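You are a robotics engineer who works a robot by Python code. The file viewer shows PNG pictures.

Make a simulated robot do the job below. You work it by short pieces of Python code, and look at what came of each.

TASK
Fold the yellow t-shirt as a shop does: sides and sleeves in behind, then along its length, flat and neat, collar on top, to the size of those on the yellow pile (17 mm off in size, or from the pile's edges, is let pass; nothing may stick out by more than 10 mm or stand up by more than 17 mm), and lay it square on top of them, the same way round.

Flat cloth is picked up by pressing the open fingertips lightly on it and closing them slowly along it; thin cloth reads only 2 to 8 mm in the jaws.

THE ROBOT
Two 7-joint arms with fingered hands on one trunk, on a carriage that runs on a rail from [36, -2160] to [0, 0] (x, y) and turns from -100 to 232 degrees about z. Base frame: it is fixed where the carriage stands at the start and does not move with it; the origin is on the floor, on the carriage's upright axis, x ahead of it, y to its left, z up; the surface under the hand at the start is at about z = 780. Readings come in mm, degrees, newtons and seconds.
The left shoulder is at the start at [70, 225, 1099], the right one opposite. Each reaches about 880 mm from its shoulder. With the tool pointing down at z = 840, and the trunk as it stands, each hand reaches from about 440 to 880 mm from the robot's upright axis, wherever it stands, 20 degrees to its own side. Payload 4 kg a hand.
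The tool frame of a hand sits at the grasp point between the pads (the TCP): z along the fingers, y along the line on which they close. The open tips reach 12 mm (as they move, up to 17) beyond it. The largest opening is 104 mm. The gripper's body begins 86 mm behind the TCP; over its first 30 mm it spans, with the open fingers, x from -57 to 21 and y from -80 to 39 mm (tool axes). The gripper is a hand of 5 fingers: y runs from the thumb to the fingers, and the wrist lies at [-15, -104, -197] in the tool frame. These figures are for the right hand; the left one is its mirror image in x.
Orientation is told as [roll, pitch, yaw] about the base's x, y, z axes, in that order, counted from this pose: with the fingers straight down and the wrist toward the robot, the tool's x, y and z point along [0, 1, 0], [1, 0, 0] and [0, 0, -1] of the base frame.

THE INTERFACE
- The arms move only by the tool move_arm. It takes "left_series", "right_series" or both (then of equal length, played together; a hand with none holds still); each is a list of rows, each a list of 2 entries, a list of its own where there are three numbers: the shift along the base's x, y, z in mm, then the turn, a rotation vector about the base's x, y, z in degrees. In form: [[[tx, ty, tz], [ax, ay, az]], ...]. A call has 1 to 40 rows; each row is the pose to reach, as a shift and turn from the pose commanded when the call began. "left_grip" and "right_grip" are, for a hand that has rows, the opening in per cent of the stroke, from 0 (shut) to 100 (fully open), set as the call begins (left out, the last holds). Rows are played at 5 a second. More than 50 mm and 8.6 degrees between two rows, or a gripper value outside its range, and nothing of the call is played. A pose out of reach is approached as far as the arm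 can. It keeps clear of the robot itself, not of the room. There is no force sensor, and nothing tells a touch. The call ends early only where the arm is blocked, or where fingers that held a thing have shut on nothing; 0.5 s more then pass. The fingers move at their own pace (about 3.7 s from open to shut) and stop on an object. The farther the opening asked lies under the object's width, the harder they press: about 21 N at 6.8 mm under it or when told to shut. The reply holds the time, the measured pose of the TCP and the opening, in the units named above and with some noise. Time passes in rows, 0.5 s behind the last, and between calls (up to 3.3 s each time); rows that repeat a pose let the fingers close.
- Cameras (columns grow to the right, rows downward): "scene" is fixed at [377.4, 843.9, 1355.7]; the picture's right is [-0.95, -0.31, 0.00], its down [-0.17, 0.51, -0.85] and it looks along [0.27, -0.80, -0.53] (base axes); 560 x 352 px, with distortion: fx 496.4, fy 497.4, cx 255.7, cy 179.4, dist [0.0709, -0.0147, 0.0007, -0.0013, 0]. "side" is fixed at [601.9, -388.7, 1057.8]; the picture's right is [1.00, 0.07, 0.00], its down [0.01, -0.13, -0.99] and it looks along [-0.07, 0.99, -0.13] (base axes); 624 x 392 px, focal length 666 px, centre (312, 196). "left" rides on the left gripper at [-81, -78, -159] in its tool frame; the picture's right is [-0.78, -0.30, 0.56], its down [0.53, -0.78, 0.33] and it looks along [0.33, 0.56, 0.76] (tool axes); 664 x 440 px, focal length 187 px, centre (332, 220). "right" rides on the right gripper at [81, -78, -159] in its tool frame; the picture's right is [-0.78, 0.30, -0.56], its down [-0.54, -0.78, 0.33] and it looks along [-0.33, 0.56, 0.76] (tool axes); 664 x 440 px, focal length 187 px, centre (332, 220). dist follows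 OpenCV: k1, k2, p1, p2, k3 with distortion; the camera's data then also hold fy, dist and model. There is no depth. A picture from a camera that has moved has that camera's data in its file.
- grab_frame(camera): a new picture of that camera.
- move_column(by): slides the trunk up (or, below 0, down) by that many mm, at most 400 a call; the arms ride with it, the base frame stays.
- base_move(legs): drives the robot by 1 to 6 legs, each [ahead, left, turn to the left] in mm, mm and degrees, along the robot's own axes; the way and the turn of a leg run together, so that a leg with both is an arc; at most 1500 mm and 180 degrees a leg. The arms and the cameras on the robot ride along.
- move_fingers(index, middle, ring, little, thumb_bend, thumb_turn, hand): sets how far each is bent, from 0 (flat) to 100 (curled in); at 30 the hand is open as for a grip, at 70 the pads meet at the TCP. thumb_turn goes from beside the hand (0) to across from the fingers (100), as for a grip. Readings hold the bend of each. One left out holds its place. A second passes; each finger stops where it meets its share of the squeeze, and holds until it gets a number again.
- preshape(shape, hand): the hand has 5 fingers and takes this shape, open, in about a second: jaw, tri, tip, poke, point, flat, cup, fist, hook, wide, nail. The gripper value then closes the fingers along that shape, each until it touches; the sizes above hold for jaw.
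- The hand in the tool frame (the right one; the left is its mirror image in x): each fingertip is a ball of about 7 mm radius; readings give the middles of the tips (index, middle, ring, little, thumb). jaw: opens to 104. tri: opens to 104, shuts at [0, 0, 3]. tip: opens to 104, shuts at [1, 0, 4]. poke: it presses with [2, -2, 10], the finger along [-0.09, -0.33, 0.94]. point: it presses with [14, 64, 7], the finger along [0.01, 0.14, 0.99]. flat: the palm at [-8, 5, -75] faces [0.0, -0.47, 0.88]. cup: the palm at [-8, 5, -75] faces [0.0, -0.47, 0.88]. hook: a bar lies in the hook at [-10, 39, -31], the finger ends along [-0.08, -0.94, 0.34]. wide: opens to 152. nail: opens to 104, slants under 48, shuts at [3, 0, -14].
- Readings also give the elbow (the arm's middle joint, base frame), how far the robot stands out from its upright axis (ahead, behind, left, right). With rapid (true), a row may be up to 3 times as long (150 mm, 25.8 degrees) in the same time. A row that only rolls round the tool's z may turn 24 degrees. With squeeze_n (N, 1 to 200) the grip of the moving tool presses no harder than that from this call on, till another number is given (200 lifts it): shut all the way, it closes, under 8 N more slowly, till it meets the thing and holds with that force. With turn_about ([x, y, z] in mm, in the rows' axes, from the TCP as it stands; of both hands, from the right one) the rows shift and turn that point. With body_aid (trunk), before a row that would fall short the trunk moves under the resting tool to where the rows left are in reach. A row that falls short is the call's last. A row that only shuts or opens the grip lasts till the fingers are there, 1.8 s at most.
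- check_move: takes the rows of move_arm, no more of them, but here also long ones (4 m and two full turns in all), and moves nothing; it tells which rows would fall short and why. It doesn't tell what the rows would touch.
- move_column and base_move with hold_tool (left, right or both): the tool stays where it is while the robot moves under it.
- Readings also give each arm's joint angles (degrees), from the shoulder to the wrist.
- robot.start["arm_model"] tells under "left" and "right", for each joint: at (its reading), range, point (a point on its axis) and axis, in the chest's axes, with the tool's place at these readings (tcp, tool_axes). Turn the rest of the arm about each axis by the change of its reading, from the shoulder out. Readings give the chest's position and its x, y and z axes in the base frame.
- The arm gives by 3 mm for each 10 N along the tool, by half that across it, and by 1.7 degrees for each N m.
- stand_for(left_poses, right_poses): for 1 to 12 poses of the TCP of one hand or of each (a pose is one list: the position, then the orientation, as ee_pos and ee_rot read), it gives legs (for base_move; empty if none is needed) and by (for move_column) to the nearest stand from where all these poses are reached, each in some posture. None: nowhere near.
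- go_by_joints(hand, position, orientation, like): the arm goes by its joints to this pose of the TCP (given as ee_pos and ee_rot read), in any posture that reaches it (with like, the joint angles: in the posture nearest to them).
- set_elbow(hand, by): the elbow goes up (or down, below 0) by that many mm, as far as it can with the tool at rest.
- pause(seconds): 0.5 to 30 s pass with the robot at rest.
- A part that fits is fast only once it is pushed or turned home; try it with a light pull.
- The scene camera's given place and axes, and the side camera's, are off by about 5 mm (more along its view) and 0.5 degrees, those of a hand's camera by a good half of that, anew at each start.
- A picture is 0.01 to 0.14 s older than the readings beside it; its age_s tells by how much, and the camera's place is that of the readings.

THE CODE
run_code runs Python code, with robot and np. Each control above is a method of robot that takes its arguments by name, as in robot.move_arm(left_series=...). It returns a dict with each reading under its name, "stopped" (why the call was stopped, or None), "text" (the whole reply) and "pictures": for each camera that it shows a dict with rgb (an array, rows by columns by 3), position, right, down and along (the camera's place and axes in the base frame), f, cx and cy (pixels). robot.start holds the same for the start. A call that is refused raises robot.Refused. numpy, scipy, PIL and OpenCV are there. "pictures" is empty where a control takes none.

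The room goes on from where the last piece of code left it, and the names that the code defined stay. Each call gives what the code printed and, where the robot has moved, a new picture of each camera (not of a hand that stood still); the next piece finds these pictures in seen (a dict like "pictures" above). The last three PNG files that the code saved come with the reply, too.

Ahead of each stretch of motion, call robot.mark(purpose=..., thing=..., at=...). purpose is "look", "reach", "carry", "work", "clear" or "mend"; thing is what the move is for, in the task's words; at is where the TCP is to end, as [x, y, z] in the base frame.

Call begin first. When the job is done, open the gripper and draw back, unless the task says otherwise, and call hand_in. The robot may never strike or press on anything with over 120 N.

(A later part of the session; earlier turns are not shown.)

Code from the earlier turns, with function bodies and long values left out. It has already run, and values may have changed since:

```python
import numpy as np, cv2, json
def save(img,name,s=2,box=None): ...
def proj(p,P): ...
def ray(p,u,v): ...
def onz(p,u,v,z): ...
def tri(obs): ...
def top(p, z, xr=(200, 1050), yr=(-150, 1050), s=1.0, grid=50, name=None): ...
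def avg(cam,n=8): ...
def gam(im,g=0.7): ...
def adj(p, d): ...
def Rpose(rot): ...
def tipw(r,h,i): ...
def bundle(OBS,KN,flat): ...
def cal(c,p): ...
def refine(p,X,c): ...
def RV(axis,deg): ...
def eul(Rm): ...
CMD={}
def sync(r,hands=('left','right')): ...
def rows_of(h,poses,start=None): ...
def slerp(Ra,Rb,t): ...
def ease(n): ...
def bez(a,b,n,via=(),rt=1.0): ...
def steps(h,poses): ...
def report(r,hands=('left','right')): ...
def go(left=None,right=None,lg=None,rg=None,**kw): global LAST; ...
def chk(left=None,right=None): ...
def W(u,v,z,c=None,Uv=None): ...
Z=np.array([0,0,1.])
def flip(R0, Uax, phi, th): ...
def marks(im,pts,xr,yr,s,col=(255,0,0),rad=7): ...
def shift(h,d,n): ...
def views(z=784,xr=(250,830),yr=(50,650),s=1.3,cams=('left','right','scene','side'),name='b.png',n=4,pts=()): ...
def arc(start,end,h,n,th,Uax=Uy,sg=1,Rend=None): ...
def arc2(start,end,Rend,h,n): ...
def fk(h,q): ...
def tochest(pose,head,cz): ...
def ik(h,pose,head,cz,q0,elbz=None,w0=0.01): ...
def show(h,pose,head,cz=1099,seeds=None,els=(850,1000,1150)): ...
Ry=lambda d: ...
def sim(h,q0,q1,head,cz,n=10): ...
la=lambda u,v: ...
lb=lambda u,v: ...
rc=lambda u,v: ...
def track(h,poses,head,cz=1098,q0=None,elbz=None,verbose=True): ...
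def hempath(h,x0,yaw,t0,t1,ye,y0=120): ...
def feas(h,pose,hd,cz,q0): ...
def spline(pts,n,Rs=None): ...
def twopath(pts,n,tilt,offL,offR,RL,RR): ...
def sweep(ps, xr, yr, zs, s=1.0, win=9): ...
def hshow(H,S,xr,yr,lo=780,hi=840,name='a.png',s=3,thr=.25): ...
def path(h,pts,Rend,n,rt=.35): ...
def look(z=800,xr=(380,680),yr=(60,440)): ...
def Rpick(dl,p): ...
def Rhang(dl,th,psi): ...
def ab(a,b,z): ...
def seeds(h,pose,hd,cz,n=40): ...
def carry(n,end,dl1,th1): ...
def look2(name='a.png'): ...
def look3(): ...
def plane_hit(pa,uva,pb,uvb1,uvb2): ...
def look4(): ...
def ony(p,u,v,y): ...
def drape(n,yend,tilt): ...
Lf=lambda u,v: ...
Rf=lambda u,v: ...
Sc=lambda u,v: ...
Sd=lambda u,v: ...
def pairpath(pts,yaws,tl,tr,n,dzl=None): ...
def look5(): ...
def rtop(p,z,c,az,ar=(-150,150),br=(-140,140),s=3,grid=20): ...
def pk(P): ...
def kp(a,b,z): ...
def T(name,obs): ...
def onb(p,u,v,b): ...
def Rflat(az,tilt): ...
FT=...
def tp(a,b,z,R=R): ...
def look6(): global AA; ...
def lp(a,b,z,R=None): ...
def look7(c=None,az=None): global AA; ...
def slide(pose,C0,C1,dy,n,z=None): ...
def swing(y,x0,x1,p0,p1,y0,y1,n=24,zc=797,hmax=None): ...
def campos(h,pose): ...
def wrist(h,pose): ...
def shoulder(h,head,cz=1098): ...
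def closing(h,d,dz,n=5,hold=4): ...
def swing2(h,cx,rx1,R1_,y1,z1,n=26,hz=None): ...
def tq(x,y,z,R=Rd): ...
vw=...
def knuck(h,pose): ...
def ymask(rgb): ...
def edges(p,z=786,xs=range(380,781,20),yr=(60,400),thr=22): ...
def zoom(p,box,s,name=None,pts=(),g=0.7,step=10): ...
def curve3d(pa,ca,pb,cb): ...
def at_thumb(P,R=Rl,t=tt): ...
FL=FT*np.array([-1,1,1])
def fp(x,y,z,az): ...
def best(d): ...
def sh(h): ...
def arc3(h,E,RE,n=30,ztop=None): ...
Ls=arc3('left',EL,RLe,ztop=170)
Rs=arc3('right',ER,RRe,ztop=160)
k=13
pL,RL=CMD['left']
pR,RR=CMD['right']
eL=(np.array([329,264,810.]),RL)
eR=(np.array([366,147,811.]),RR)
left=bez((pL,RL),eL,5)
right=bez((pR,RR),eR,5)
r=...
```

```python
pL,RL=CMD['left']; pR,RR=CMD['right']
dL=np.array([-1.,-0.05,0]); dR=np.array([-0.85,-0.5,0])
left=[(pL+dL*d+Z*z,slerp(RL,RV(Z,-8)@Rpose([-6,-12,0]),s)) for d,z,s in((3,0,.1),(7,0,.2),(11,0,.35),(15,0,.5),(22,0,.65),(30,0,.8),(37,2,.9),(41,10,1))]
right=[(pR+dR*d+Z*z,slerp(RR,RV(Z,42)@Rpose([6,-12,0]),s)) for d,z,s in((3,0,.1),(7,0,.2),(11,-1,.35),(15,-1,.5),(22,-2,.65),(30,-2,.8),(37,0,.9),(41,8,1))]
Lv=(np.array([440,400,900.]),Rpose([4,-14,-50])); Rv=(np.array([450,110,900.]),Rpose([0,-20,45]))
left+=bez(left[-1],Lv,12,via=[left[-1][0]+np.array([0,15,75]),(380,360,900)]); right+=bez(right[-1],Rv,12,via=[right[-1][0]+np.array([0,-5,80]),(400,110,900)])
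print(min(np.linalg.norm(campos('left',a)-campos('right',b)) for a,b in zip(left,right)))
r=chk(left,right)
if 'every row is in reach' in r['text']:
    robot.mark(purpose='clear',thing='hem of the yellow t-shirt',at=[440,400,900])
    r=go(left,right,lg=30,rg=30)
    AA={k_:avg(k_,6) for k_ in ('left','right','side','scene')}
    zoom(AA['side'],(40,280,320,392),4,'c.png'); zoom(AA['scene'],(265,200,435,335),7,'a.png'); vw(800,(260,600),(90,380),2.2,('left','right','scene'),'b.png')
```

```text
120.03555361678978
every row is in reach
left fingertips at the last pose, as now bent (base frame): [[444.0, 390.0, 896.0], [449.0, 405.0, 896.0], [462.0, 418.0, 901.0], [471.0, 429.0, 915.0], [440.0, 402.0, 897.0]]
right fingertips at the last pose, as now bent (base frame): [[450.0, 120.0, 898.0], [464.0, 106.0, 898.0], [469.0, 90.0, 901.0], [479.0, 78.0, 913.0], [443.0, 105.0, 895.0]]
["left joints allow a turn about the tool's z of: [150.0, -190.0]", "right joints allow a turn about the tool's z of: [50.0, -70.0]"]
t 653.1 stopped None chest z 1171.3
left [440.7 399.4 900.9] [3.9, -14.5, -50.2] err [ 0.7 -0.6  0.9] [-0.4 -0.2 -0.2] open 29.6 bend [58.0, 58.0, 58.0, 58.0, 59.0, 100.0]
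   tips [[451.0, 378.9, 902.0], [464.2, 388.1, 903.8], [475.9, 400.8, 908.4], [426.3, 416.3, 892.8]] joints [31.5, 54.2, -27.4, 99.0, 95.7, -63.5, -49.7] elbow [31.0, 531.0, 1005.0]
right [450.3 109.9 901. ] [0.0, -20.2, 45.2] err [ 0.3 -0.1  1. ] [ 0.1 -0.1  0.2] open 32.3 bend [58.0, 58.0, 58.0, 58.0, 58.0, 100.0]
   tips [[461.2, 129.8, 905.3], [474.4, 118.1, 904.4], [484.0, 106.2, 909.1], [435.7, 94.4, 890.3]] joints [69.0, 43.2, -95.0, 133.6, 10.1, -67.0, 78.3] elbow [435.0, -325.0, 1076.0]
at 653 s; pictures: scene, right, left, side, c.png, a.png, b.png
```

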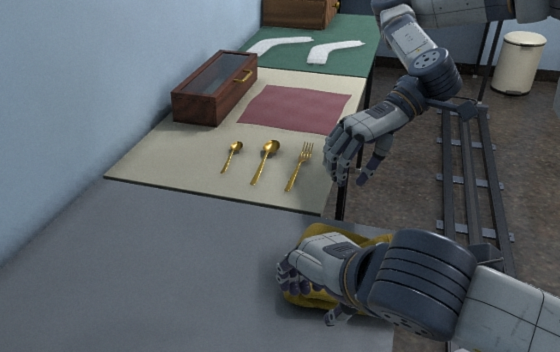

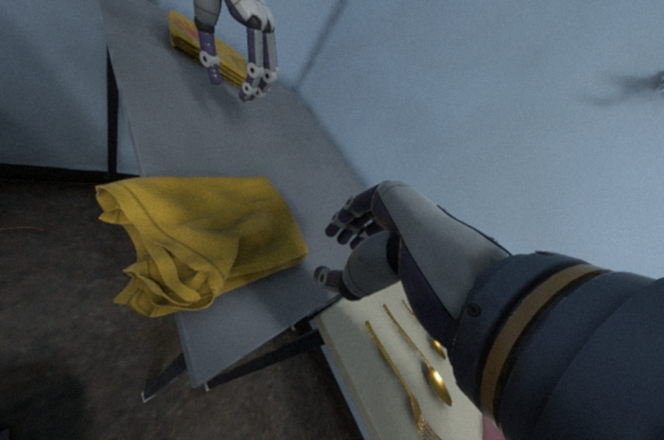

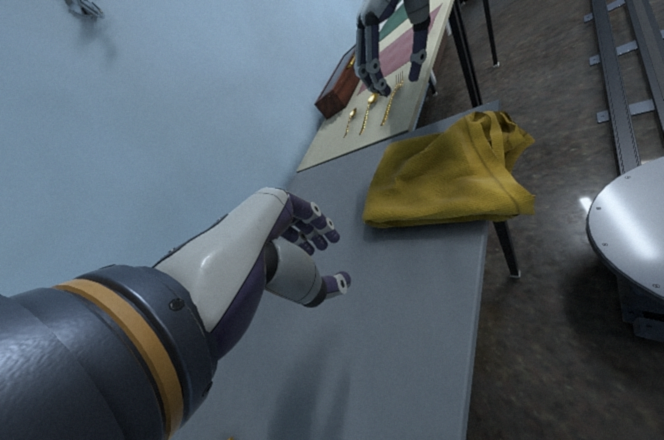

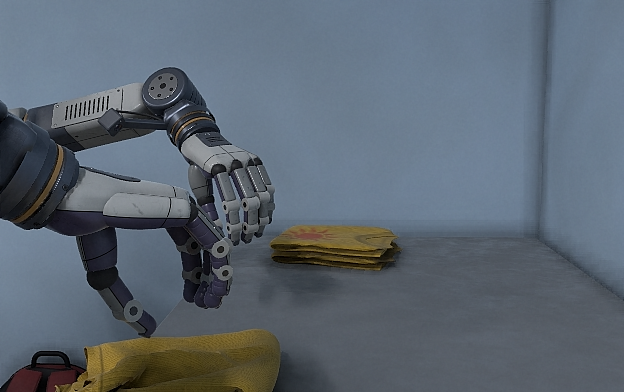

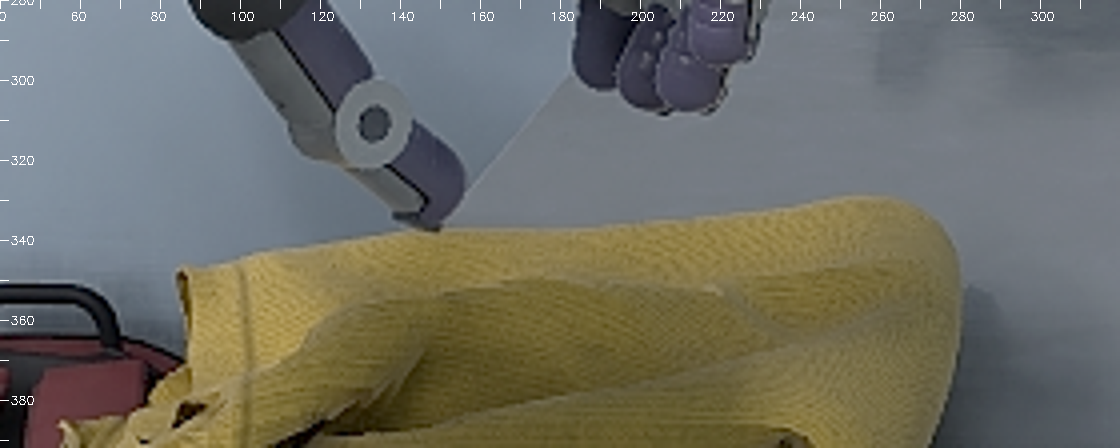

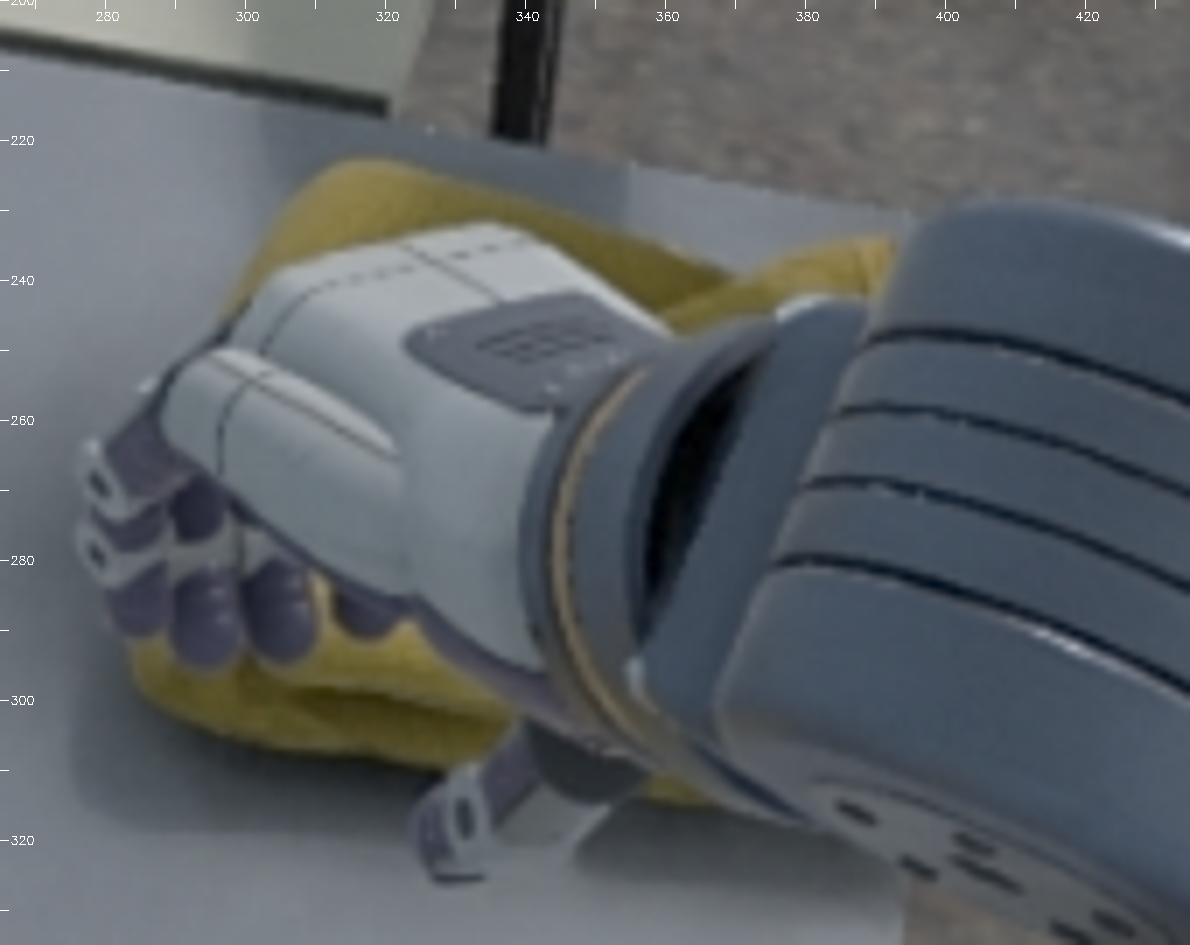

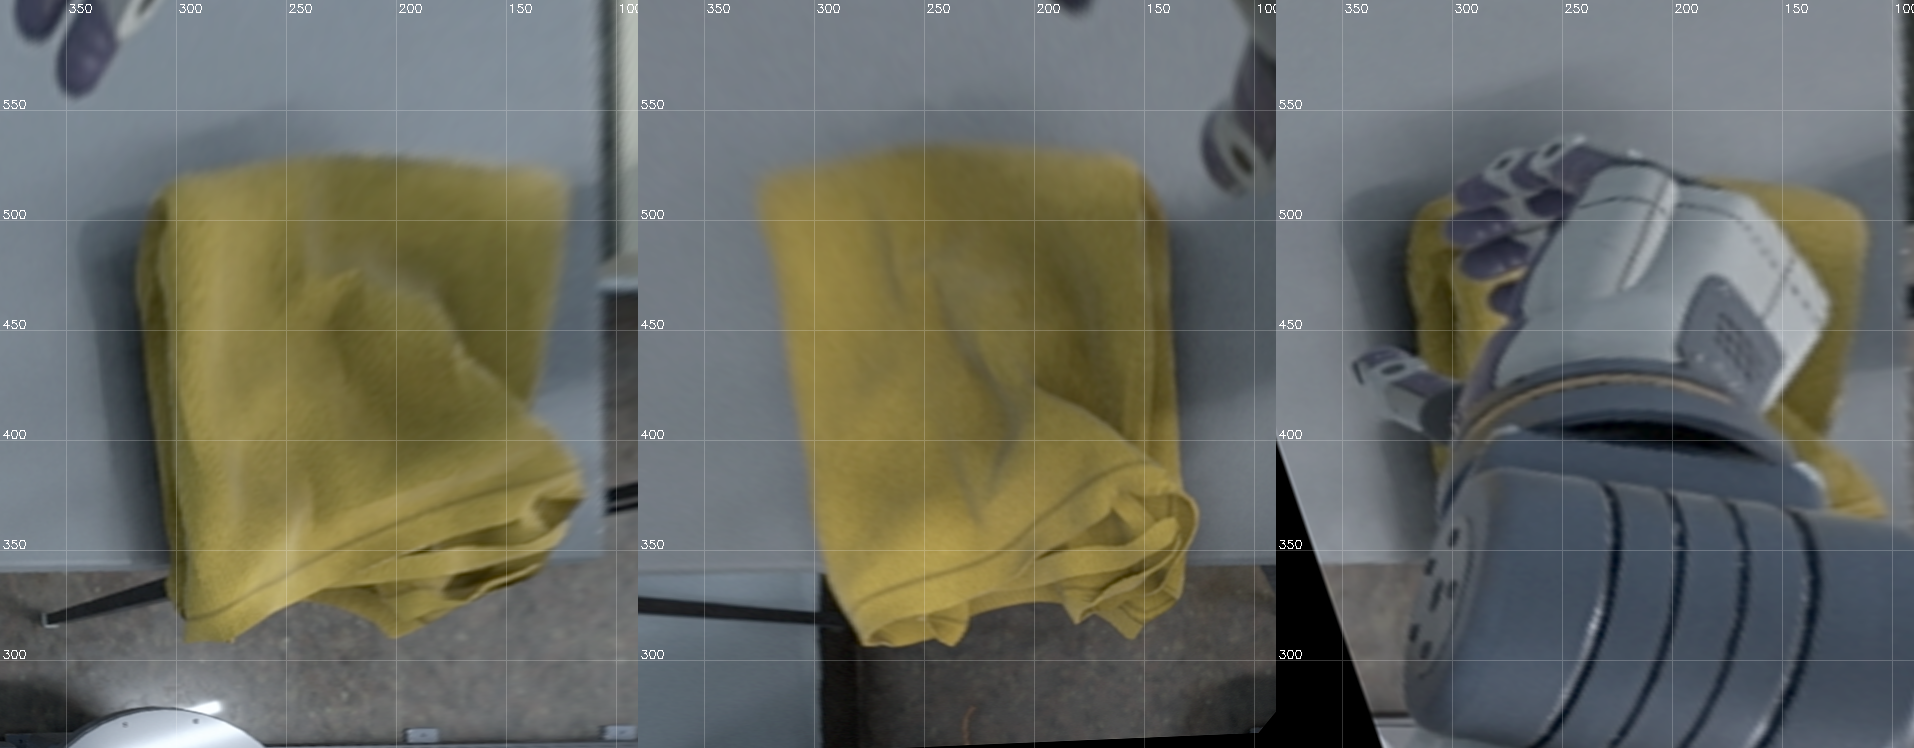

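```python
xr=(290,550); yr=(100,340)
H,S_=sweep([cal('left',AA['left']),cal('right',AA['right'])],xr,yr,np.arange(770,850,1.0),s=1.0,win=13)
hshow(H,S_,xr,yr,lo=780,hi=835,name='a.png',s=3.2)
zoom(AA['right'],(85,165,320,330),5,'b.png');zoom(AA['left'],(355,100,545,240),6,'c.png');
```

```text
at 653 s; pictures: a.png, b.png, c.png
```

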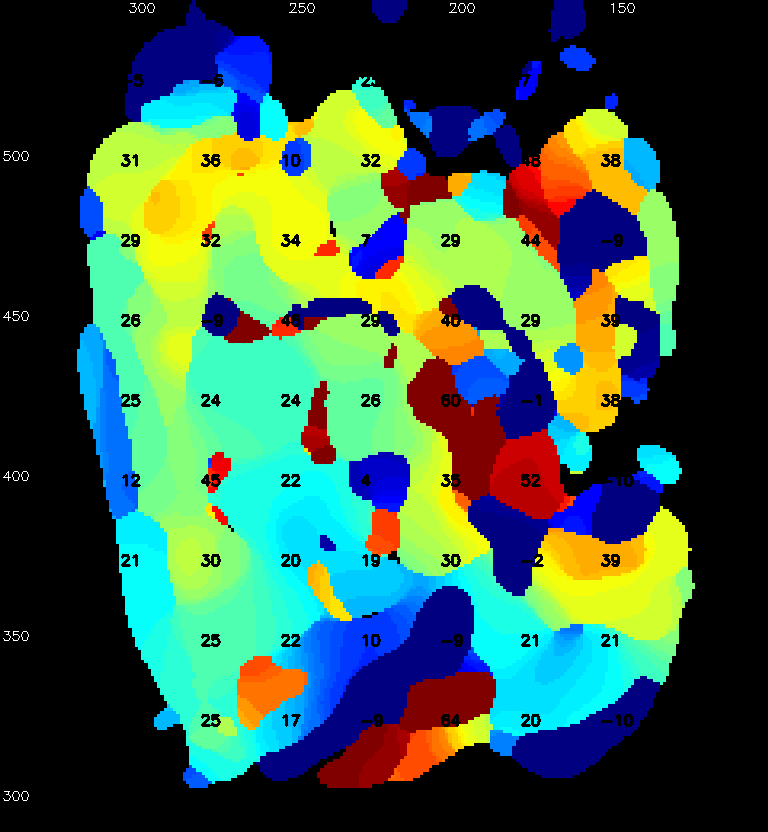

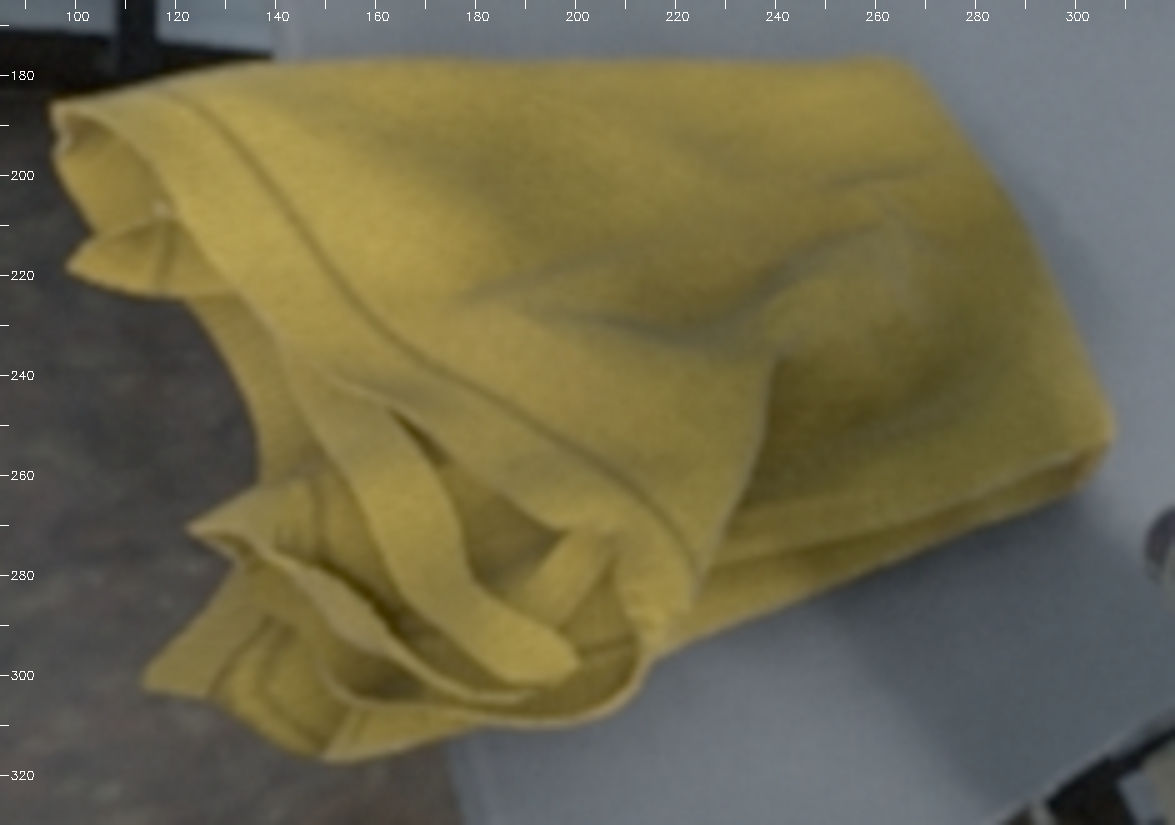

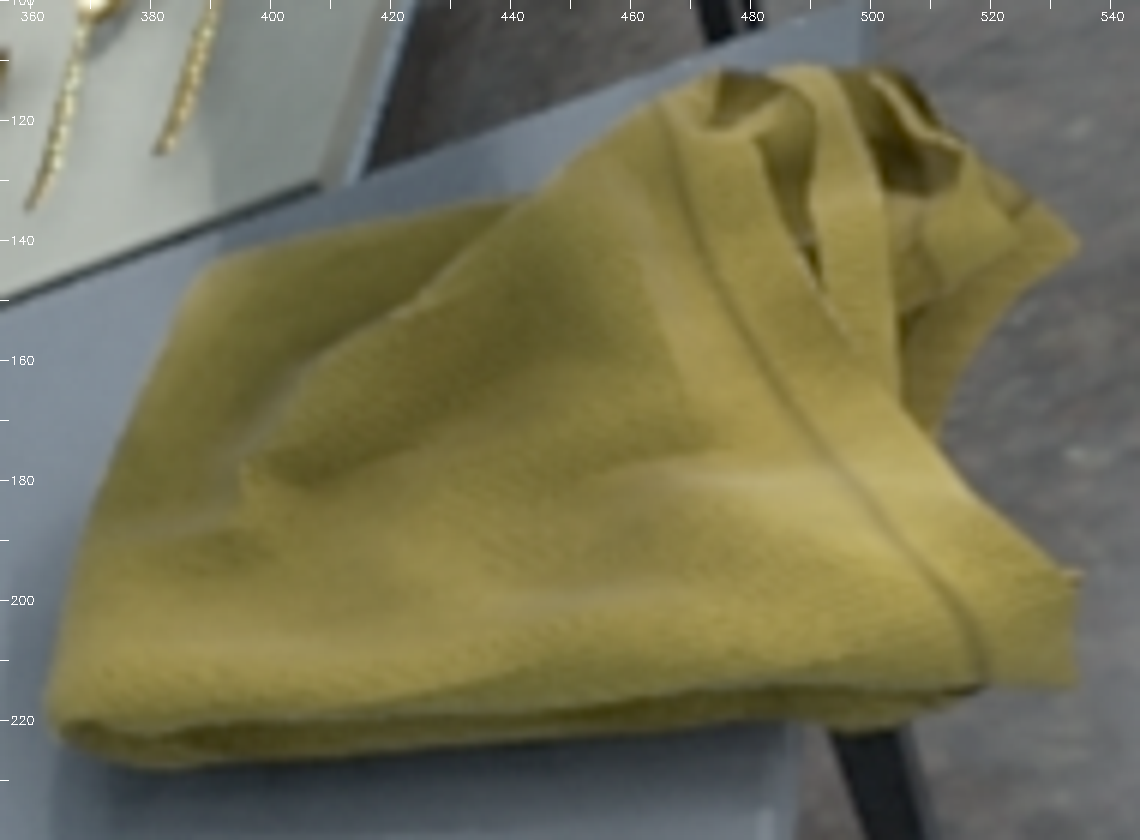

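```python
robot.mark(purpose='work',thing='folded yellow t-shirt (smooth and press it flat)',at=[376,166,731])
r=robot.preshape(shape='flat',hand='right'); r=robot.preshape(shape='flat',hand='left'); LAST=r
right=bez(CMD['right'],fp(410,156,780,45),9)+[fp(x,y,z,45) for x,y,z in((407,157,768),(402,158,759),(396,160,751),(390,162,745),(384,164,740),(380,165,736),(377,166,732),(376,166,730),(376,166,730))]
up=bez(right[-1],fp(440,150,810,45),7,via=[(376,166,790)])
r=chk(None,right+up)
if 'every row is in reach' in r['text']:
    r=go(None,right)
    r=go(None,up)
    AA={k_:avg(k_,6) for k_ in ('left','right','side','scene')}
    zoom(AA['left'],(355,100,545,240),6,'c.png'); im=gam(AA['right']['rgb']); save(im,'a.png',s=1.8)
```

```text
every row is in reach
right fingertips at the last pose, as now bent (base frame): [[482.0, 210.0, 878.0], [507.0, 202.0, 879.0], [515.0, 180.0, 879.0], [513.0, 146.0, 879.0], [429.0, 198.0, 880.0]]
["right joints allow a turn about the tool's z of: [110.0, -190.0]"]
t 658.7 stopped None chest z 1171.0
right [376.2 166.4 731.9] [-0.2, -28.7, 45.2] err [0.2 0.4 1.9] [ 0.  -0.3  0.1] open 96.0 bend [1.0, 0.0, 0.0, 1.0, 70.0, 0.0]
   tips [[418.2, 225.9, 800.4], [443.3, 218.3, 800.2], [452.2, 195.7, 800.0], [365.8, 215.2, 799.8]] joints [43.4, 27.1, -105.6, 112.3, -32.7, -67.4, 94.1] elbow [378.0, -259.0, 941.0]
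["right joints allow a turn about the tool's z of: [100.0, -210.0]"]
t 661.0 stopped None chest z 1170.3
right [440.  149.8 811.4] [-0.2, -28.6, 45.2] err [ 0.  -0.2  1.4] [-0.1 -0.2  0.1] open 96.0 bend [1.0, 0.0, 0.0, 0.0, 32.0, 0.0]
   tips [[482.1, 209.4, 879.7], [507.2, 201.8, 879.6], [516.0, 179.2, 879.3], [431.1, 197.5, 880.1]] joints [54.1, 35.3, -100.0, 121.2, -18.7, -63.5, 87.9] elbow [412.0, -293.0, 998.0]
at 661 s; pictures: scene, right, left, side, c.png, a.png
```

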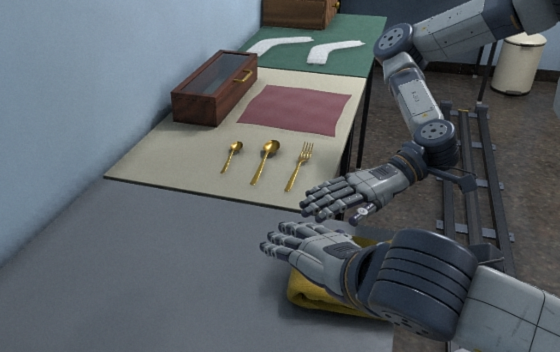

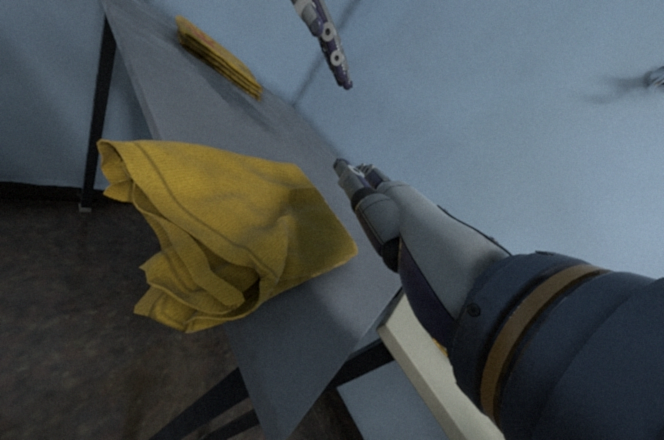

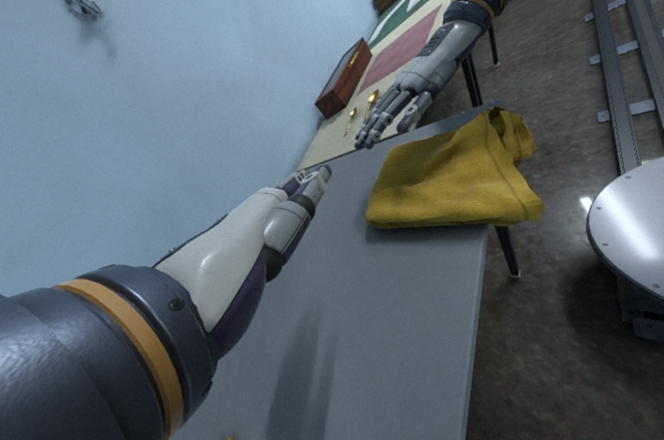

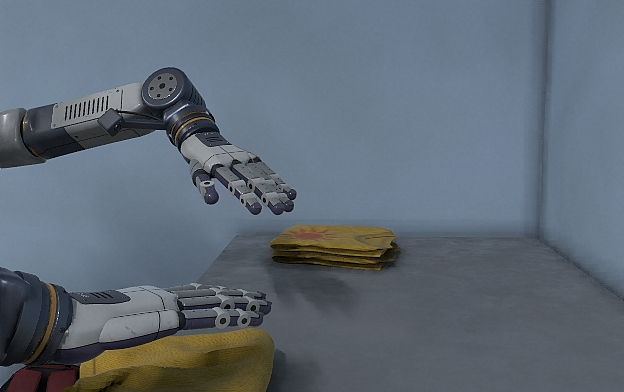

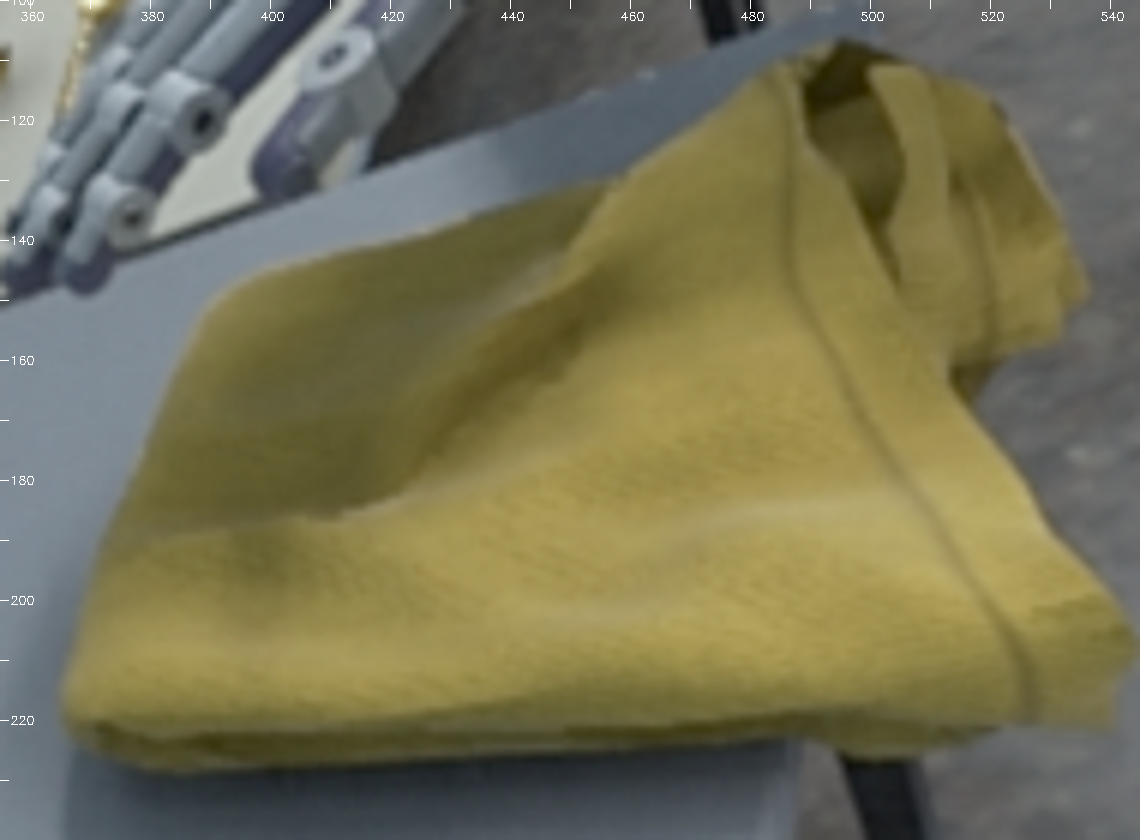

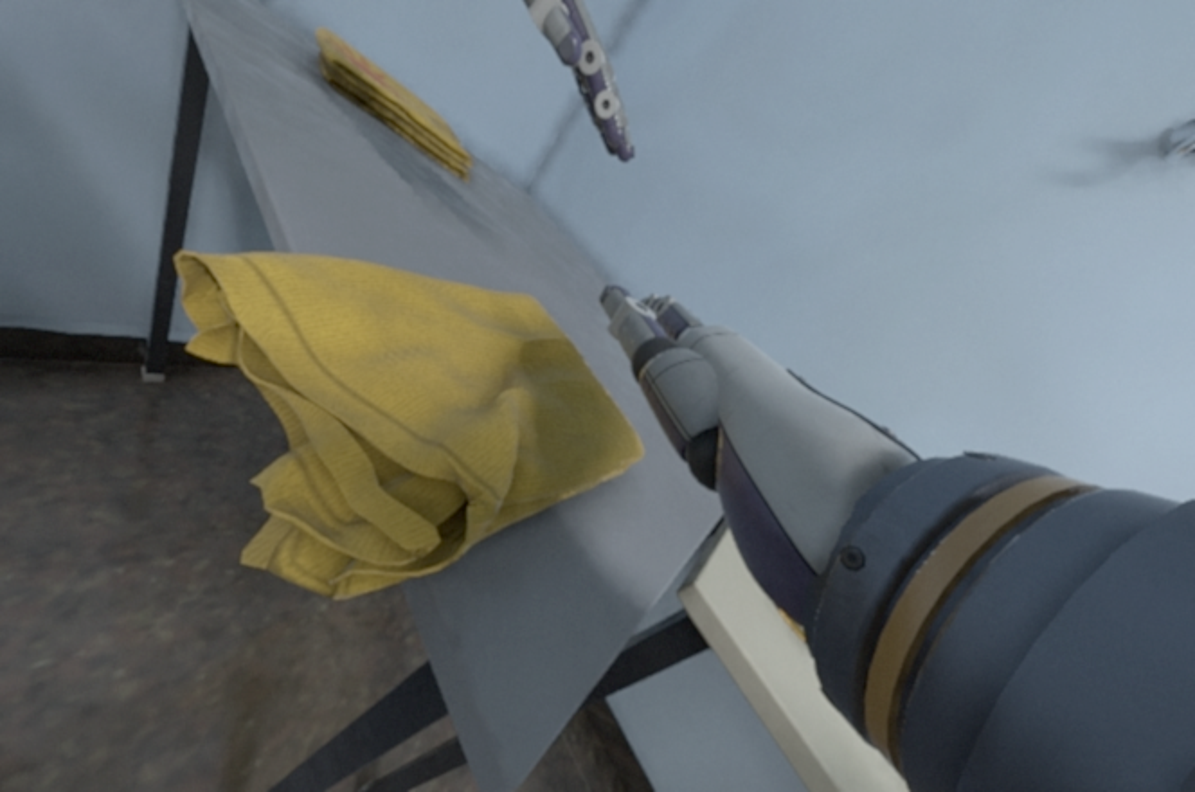

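```python
A_L=fp(490,256,790,-80); A_R=fp(384,152,790,78)
left=bez(CMD['left'],A_L,12,via=[(470,330,880)]); right=bez(CMD['right'],A_R,12)
zs=(775,760,748,740,734,731,729,728.5)
left+=[fp(490,256,z,-80) for z in zs]; right+=[fp(384-6*min(1,i/4),152+2*min(1,i/4),z-2,78) for i,z in enumerate(zs)]
for a,b in (left[-1],right[-1]),: print((a[0]+FL@a[1].T).round(),(b[0]+FT@b[1].T).round())
print(min(np.linalg.norm((a[0]+FL@a[1].T)[:,None]-(b[0]+FT@b[1].T)[None],axis=2).min() for a,b in zip(left,right)))
r=chk(left,right)
o=track('right',right[3::4],17.9,cz=1171);o=track('left',left[3::4],17.9,cz=1171)
```

```text
[[491. 182. 796.]
 [516. 176. 795.]
 [536. 189. 796.]
 [551. 218. 797.]
 [454. 223. 796.]] [[381. 228. 794.]
 [407. 233. 793.]
 [426. 219. 794.]
 [441. 190. 795.]
 [343. 188. 794.]]
21.896529268888187
every row is in reach
left fingertips at the last pose, as now bent (base frame): [[491.0, 182.0, 796.0], [515.0, 175.0, 796.0], [534.0, 189.0, 792.0], [552.0, 217.0, 793.0], [454.0, 223.0, 797.0]]
right fingertips at the last pose, as now bent (base frame): [[381.0, 227.0, 796.0], [406.0, 234.0, 795.0], [424.0, 220.0, 796.0], [442.0, 190.0, 795.0], [344.0, 189.0, 796.0]]
0 [423 151 804] hd 18 [  56   38 -103  121  -20  -52   87] err 0.0 marg 22 3 el [ 413 -308 1010]
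1 [401 151 796] hd 18 [  58   41 -106  120  -22  -36   86] err 0.0 marg 24 3 el [ 415 -321 1025]
2 [384 152 790] hd 18 [  60   42 -107  118  -23  -25   84] err 0.0 marg 26 3 el [ 418 -324 1034]
3 [380 154 738] hd 18 [  50   40 -103  110  -33  -21   87] err 0.0 marg 34 3 el [ 396 -321  993]
4 [378 154 726] hd 18 [  48   39 -102  108  -35  -20   88] err 0.0 marg 35 3 el [ 390 -320  984]
0 [457 358 882] hd 18 [ 34  47 -30  93  99 -68 -58] err 0.0 marg 47 5 el [ 65 510 981]
1 [477 300 837] hd 18 [ 36  35 -34  80 103 -75 -73] err 0.0 marg 40 5 el [113 469 951]
2 [490 256 790] hd 18 [ 39  25 -36  65 105 -80 -87] err 0.0 marg 34 5 el [153 428 937]
3 [490 256 740] hd 18 [ 38  22 -37  56 105 -80 -95] err 0.0 marg 34 5 el [160 412 929]
4 [490 256 728] hd 18 [ 38  21 -37  53 104 -80 -98] err 0.0 marg 34 5 el [163 407 928]
at 661 s; pictures: scene, side
```

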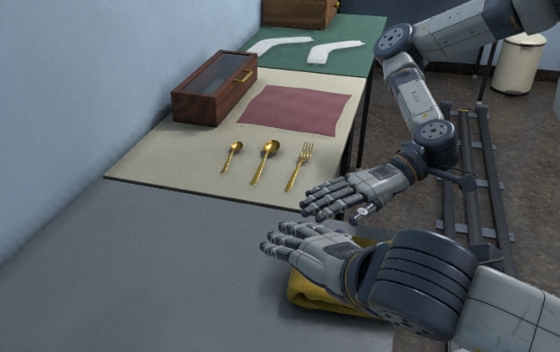

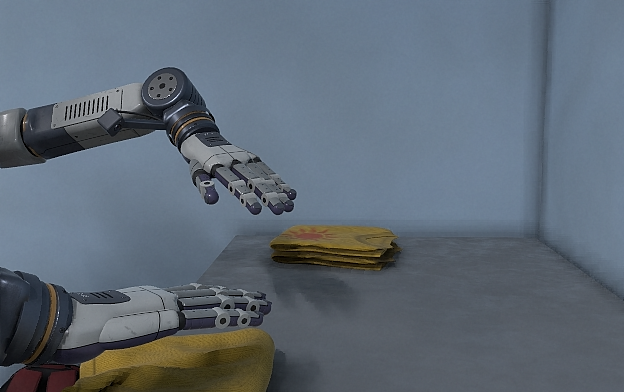

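```python
A_L=fp(498,256,790,-80)
left=bez(CMD['left'],A_L,12,via=[(480,330,885)])+[fp(498,256,z,-80) for z in zs]
print(min(np.linalg.norm((a[0]+FL@a[1].T)[:,None]-(b[0]+FT@b[1].T)[None],axis=2).min() for a,b in zip(left,right)))
r=go(left,right)
r=robot.pause(seconds=3); LAST=r; report(r)
```

```text
28.498570110327417
["left joints allow a turn about the tool's z of: [50.0, -260.0]", "right joints allow a turn about the tool's z of: [160.0, -280.0]"]
t 665.5 stopped None chest z 1170.6
left [498.  255.3 731.5] [0.1, -28.8, -80.2] err [ 0.  -0.7  3. ] [-0.3 -0.1 -0.2] open 0.0 bend [0.0, 0.0, 1.0, 2.0, 32.0, 1.0]
   tips [[498.9, 181.3, 800.3], [522.3, 174.6, 798.9], [542.0, 188.6, 794.2], [462.0, 221.5, 799.9]] joints [39.4, 19.9, -36.8, 50.4, 103.9, -81.3, -98.3] elbow [173.0, 402.0, 931.0]
right [378.2 154.1 729.8] [-0.4, -28.9, 78.1] err [0.2 0.1 3.3] [ 0.3 -0.4 -0.1] open 96.0 bend [1.0, 0.0, 0.0, 0.0, 32.0, 0.0]
   tips [[381.1, 226.7, 798.5], [406.2, 233.9, 798.5], [425.5, 219.7, 797.7], [343.1, 189.2, 799.0]] joints [48.5, 39.3, -102.0, 108.5, -35.8, -20.6, 88.4] elbow [391.0, -321.0, 985.0]
t 668.6 stopped None chest z 1170.5
left [498.5 255.2 731.7] [0.0, -28.7, -80.2] err [ 0.5 -0.8  3.2] [-0.2 -0.  -0.2] open 96.0 bend [0.0, 0.0, 1.0, 2.0, 70.0, 0.0]
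   tips [[499.2, 181.6, 798.4], [522.8, 174.3, 798.9], [542.5, 188.3, 794.2], [464.0, 222.3, 799.8]] joints [39.5, 19.8, -36.8, 50.3, 103.9, -81.3, -98.2] elbow [173.0, 402.0, 931.0]
right [378.  154.  729.7] [-0.4, -28.9, 78.2] err [0.  0.  3.2] [ 0.3 -0.4  0. ] open 0.0 bend [0.0, 1.0, 1.0, 0.0, 70.0, 0.0]
   tips [[381.5, 227.2, 797.0], [405.7, 232.7, 798.3], [425.3, 219.8, 797.7], [342.8, 189.1, 798.9]] joints [48.5, 39.3, -102.0, 108.5, -35.8, -20.6, 88.3] elbow [391.0, -321.0, 985.0]
at 669 s; pictures: scene, right, left, side
```

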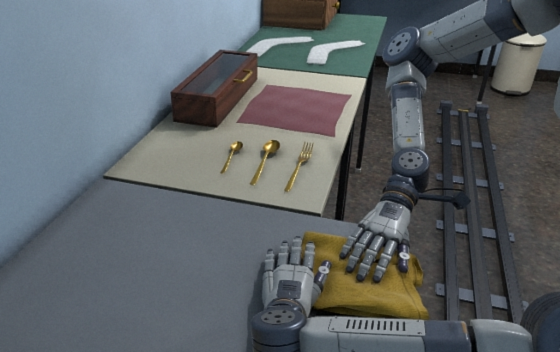

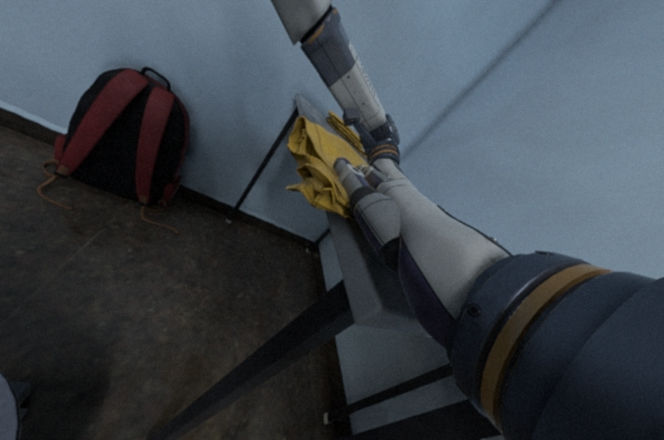

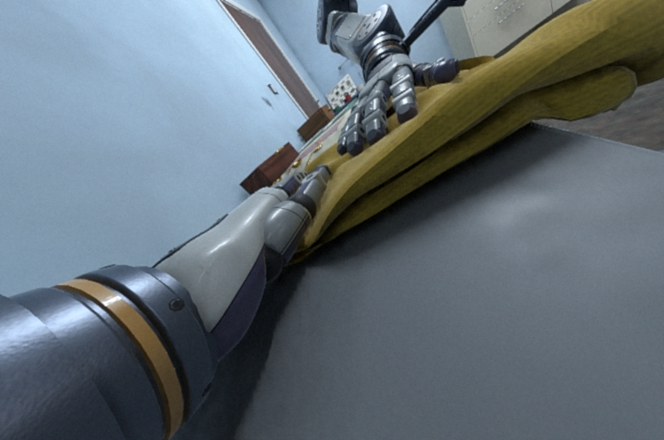

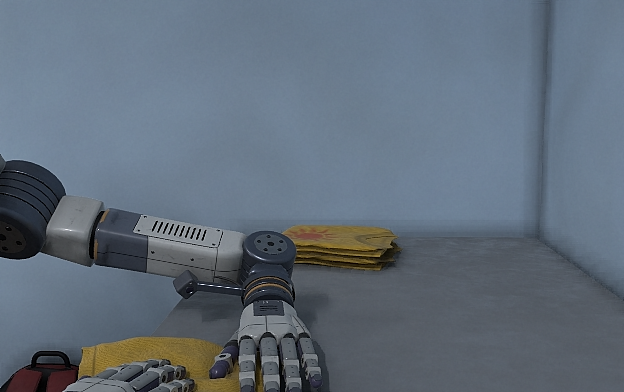

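```python
left=bez(CMD['left'],fp(388,272,775,-72),14,via=[(498,262,810),(490,350,830),(390,345,830),(388,275,810)])+[fp(388,272-2*min(1,i/3),z,-72) for i,z in enumerate((760,748,740,734,731,729.5,729))]
right=bez(CMD['right'],fp(494,160,775,70),14,via=[(378,150,810),(385,80,830),(485,85,830),(494,157,810)])+[fp(494,160+2*min(1,i/3),z-2,70) for i,z in enumerate((760,748,740,734,731,729.5,729))]
print(min(np.linalg.norm((a[0]+FL@a[1].T)[:,None]-(b[0]+FT@b[1].T)[None],axis=2).min() for a,b in zip(left,right)))
o=track('right',right[1::2],17.9,cz=1171,verbose=False); print([round(np.linalg.norm(e-np.array([602,-389,1058]))) for _,_,e in o])
r=chk(left,right)
```

```text
23.480418342663864
[212, 198, 195, 190, 185, 189, 196, 213, 223, 227]
every row is in reach
left fingertips at the last pose, as now bent (base frame): [[399.0, 197.0, 797.0], [424.0, 193.0, 797.0], [441.0, 209.0, 792.0], [455.0, 241.0, 793.0], [358.0, 232.0, 797.0]]
right fingertips at the last pose, as now bent (base frame): [[507.0, 235.0, 795.0], [533.0, 237.0, 797.0], [550.0, 220.0, 796.0], [561.0, 190.0, 796.0], [465.0, 202.0, 797.0]]
at 669 s; pictures: scene, side
```

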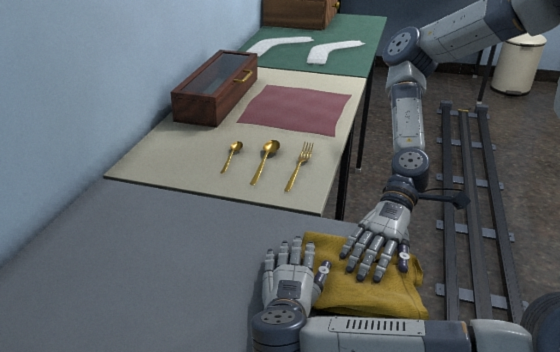

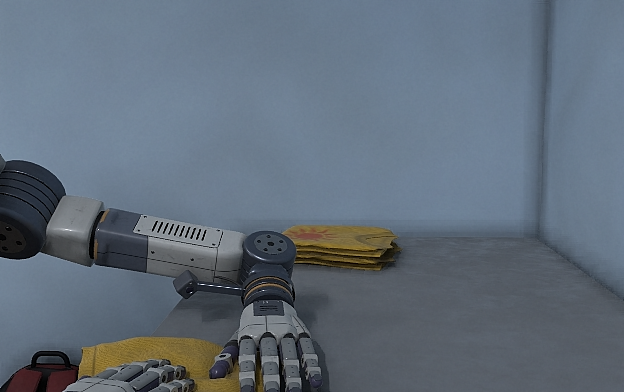

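```python
left=bez(CMD['left'],fp(382,274,775,-72),14,via=[(498,265,840),(490,360,890),(385,355,880),(382,280,830)])+[fp(382,274-2*min(1,i/3),z,-72) for i,z in enumerate((760,748,740,734,731,729.5,729))]
def segs(F):
    base=F.copy(); base[:4]=F[:4]*np.array([0.8,0,0])+np.array([0,25,-62.]); base[4]=[25,0,-78]
    return np.concatenate([F+(base-F)*t for t in np.linspace(0,1,7)])
SL=segs(FT)*np.array([-1,1,1]); SR=segs(FT)
print([round(np.linalg.norm((a[0]+SL@a[1].T)[:,None]-(b[0]+SR@b[1].T)[None],axis=2).min()) for a,b in zip(left,right)])
dm=min(np.linalg.norm((a[0]+SL@a[1].T)[:,None]-(b[0]+SR@b[1].T)[None],axis=2).min() for a,b in zip(left,right))
r=chk(left,right)
if 'every row is in reach' in r['text'] and dm>26:
    r=go(left,right)
    r=robot.pause(seconds=3); LAST=r
    left=bez(CMD['left'],(np.array([500,400,880.]),Rpose([4,-16,-70])),10,via=[(382,275,830),(420,360,880)])
    right=bez(CMD['right'],(np.array([520,85,880.]),Rpose([0,-18,70])),10,via=[(494,160,830),(510,100,880)])
    r=chk(left,right)
    if 'every row is in reach' in r['text']:
        robot.mark(purpose='reach',thing='nose corners of the folded yellow t-shirt',at=[510,150,800])
        r=go(left,right)
        AA={k_:avg(k_,6) for k_ in ('left','right','side','scene')}
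        zoom(AA['side'],(40,280,320,392),4,'c.png'); vw(800,(260,600),(90,380),2.2,('left','right','scene'),'b.png')
        im=np.concatenate([gam(AA['left']['rgb'])[60:330,300:664],gam(AA['right']['rgb'])[60:330,0:364]],1); save(im,'a.png',s=2.2)
```

```text
[37, 42, 55, 65, 71, 73, 74, 71, 68, 64, 52, 41, 34, 31, 32, 31, 30, 30, 30, 30, 30]
every row is in reach
left fingertips at the last pose, as now bent (base frame): [[393.0, 199.0, 797.0], [418.0, 195.0, 797.0], [435.0, 211.0, 792.0], [449.0, 243.0, 793.0], [352.0, 234.0, 797.0]]
right fingertips at the last pose, as now bent (base frame): [[507.0, 235.0, 795.0], [533.0, 237.0, 797.0], [550.0, 220.0, 796.0], [561.0, 190.0, 796.0], [465.0, 202.0, 797.0]]
["left joints allow a turn about the tool's z of: [120.0, -50.0]", "right joints allow a turn about the tool's z of: [190.0, -280.0]"]
t 673.4 stopped None chest z 1171.2
left [382.7 271.7 731.3] [0.0, -29.0, -71.9] err [ 0.7 -0.3  2.3] [-0.5 -0.2  0.1] open 96.0 bend [0.0, 0.0, 0.0, 0.0, 70.0, 0.0]
   tips [[394.2, 200.2, 800.1], [419.9, 196.6, 799.8], [436.2, 211.3, 799.8], [352.7, 233.1, 800.1]] joints [15.5, 37.1, -29.6, 84.5, 107.0, -68.9, -88.7] elbow [24.0, 451.0, 909.0]
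right [494.3 162.8 730.5] [0.3, -29.0, 70.0] err [0.3 0.8 3.5] [0.6 0.1 0.1] open 0.0 bend [0.0, 1.0, 0.0, 3.0, 70.0, 0.0]
   tips [[507.0, 234.9, 799.0], [533.2, 236.6, 799.1], [551.3, 220.8, 799.1], [466.0, 201.0, 800.4]] joints [50.4, 36.9, -94.0, 94.5, -29.6, -12.9, 89.4] elbow [401.0, -305.0, 989.0]
every row is in reach
left fingertips at the last pose, as now bent (base frame): [[518.0, 314.0, 931.0], [542.0, 312.0, 929.0], [559.0, 330.0, 933.0], [570.0, 359.0, 940.0], [478.0, 346.0, 940.0]]
right fingertips at the last pose, as now bent (base frame): [[537.0, 169.0, 935.0], [562.0, 170.0, 933.0], [580.0, 154.0, 935.0], [592.0, 122.0, 935.0], [501.0, 135.0, 945.0]]
["left joints allow a turn about the tool's z of: [100.0, -230.0]", "right joints allow a turn about the tool's z of: [150.0, -310.0]"]
t 679.4 stopped None chest z 1171.3
left [500.1 399.6 881. ] [3.9, -16.4, -70.0] err [ 0.1 -0.4  1. ] [-0.4 -0.  -0. ] open 0.0 bend [0.0, 0.0, 0.0, 0.0, 70.0, 0.0]
   tips [[516.1, 314.7, 931.0], [542.1, 313.1, 929.2], [558.4, 328.8, 934.1], [474.0, 344.5, 940.1]] joints [46.6, 38.2, -32.2, 70.2, 100.3, -83.2, -76.1] elbow [136.0, 493.0, 996.0]
right [520.1  85.6 881.2] [-0.1, -18.4, 70.0] err [0.1 0.6 1.2] [ 0.3 -0.2 -0. ] open 0.0 bend [0.0, 1.0, 0.0, 2.0, 70.0, 0.0]
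   tips [[538.0, 168.8, 935.7], [562.7, 170.0, 933.5], [580.8, 154.3, 935.2], [494.8, 135.9, 942.9]] joints [100.7, 46.2, -129.2, 115.1, 10.3, -13.9, 81.6] elbow [441.0, -341.0, 1205.0]
at 679 s; pictures: scene, right, left, side, c.png, b.png, a.png
```

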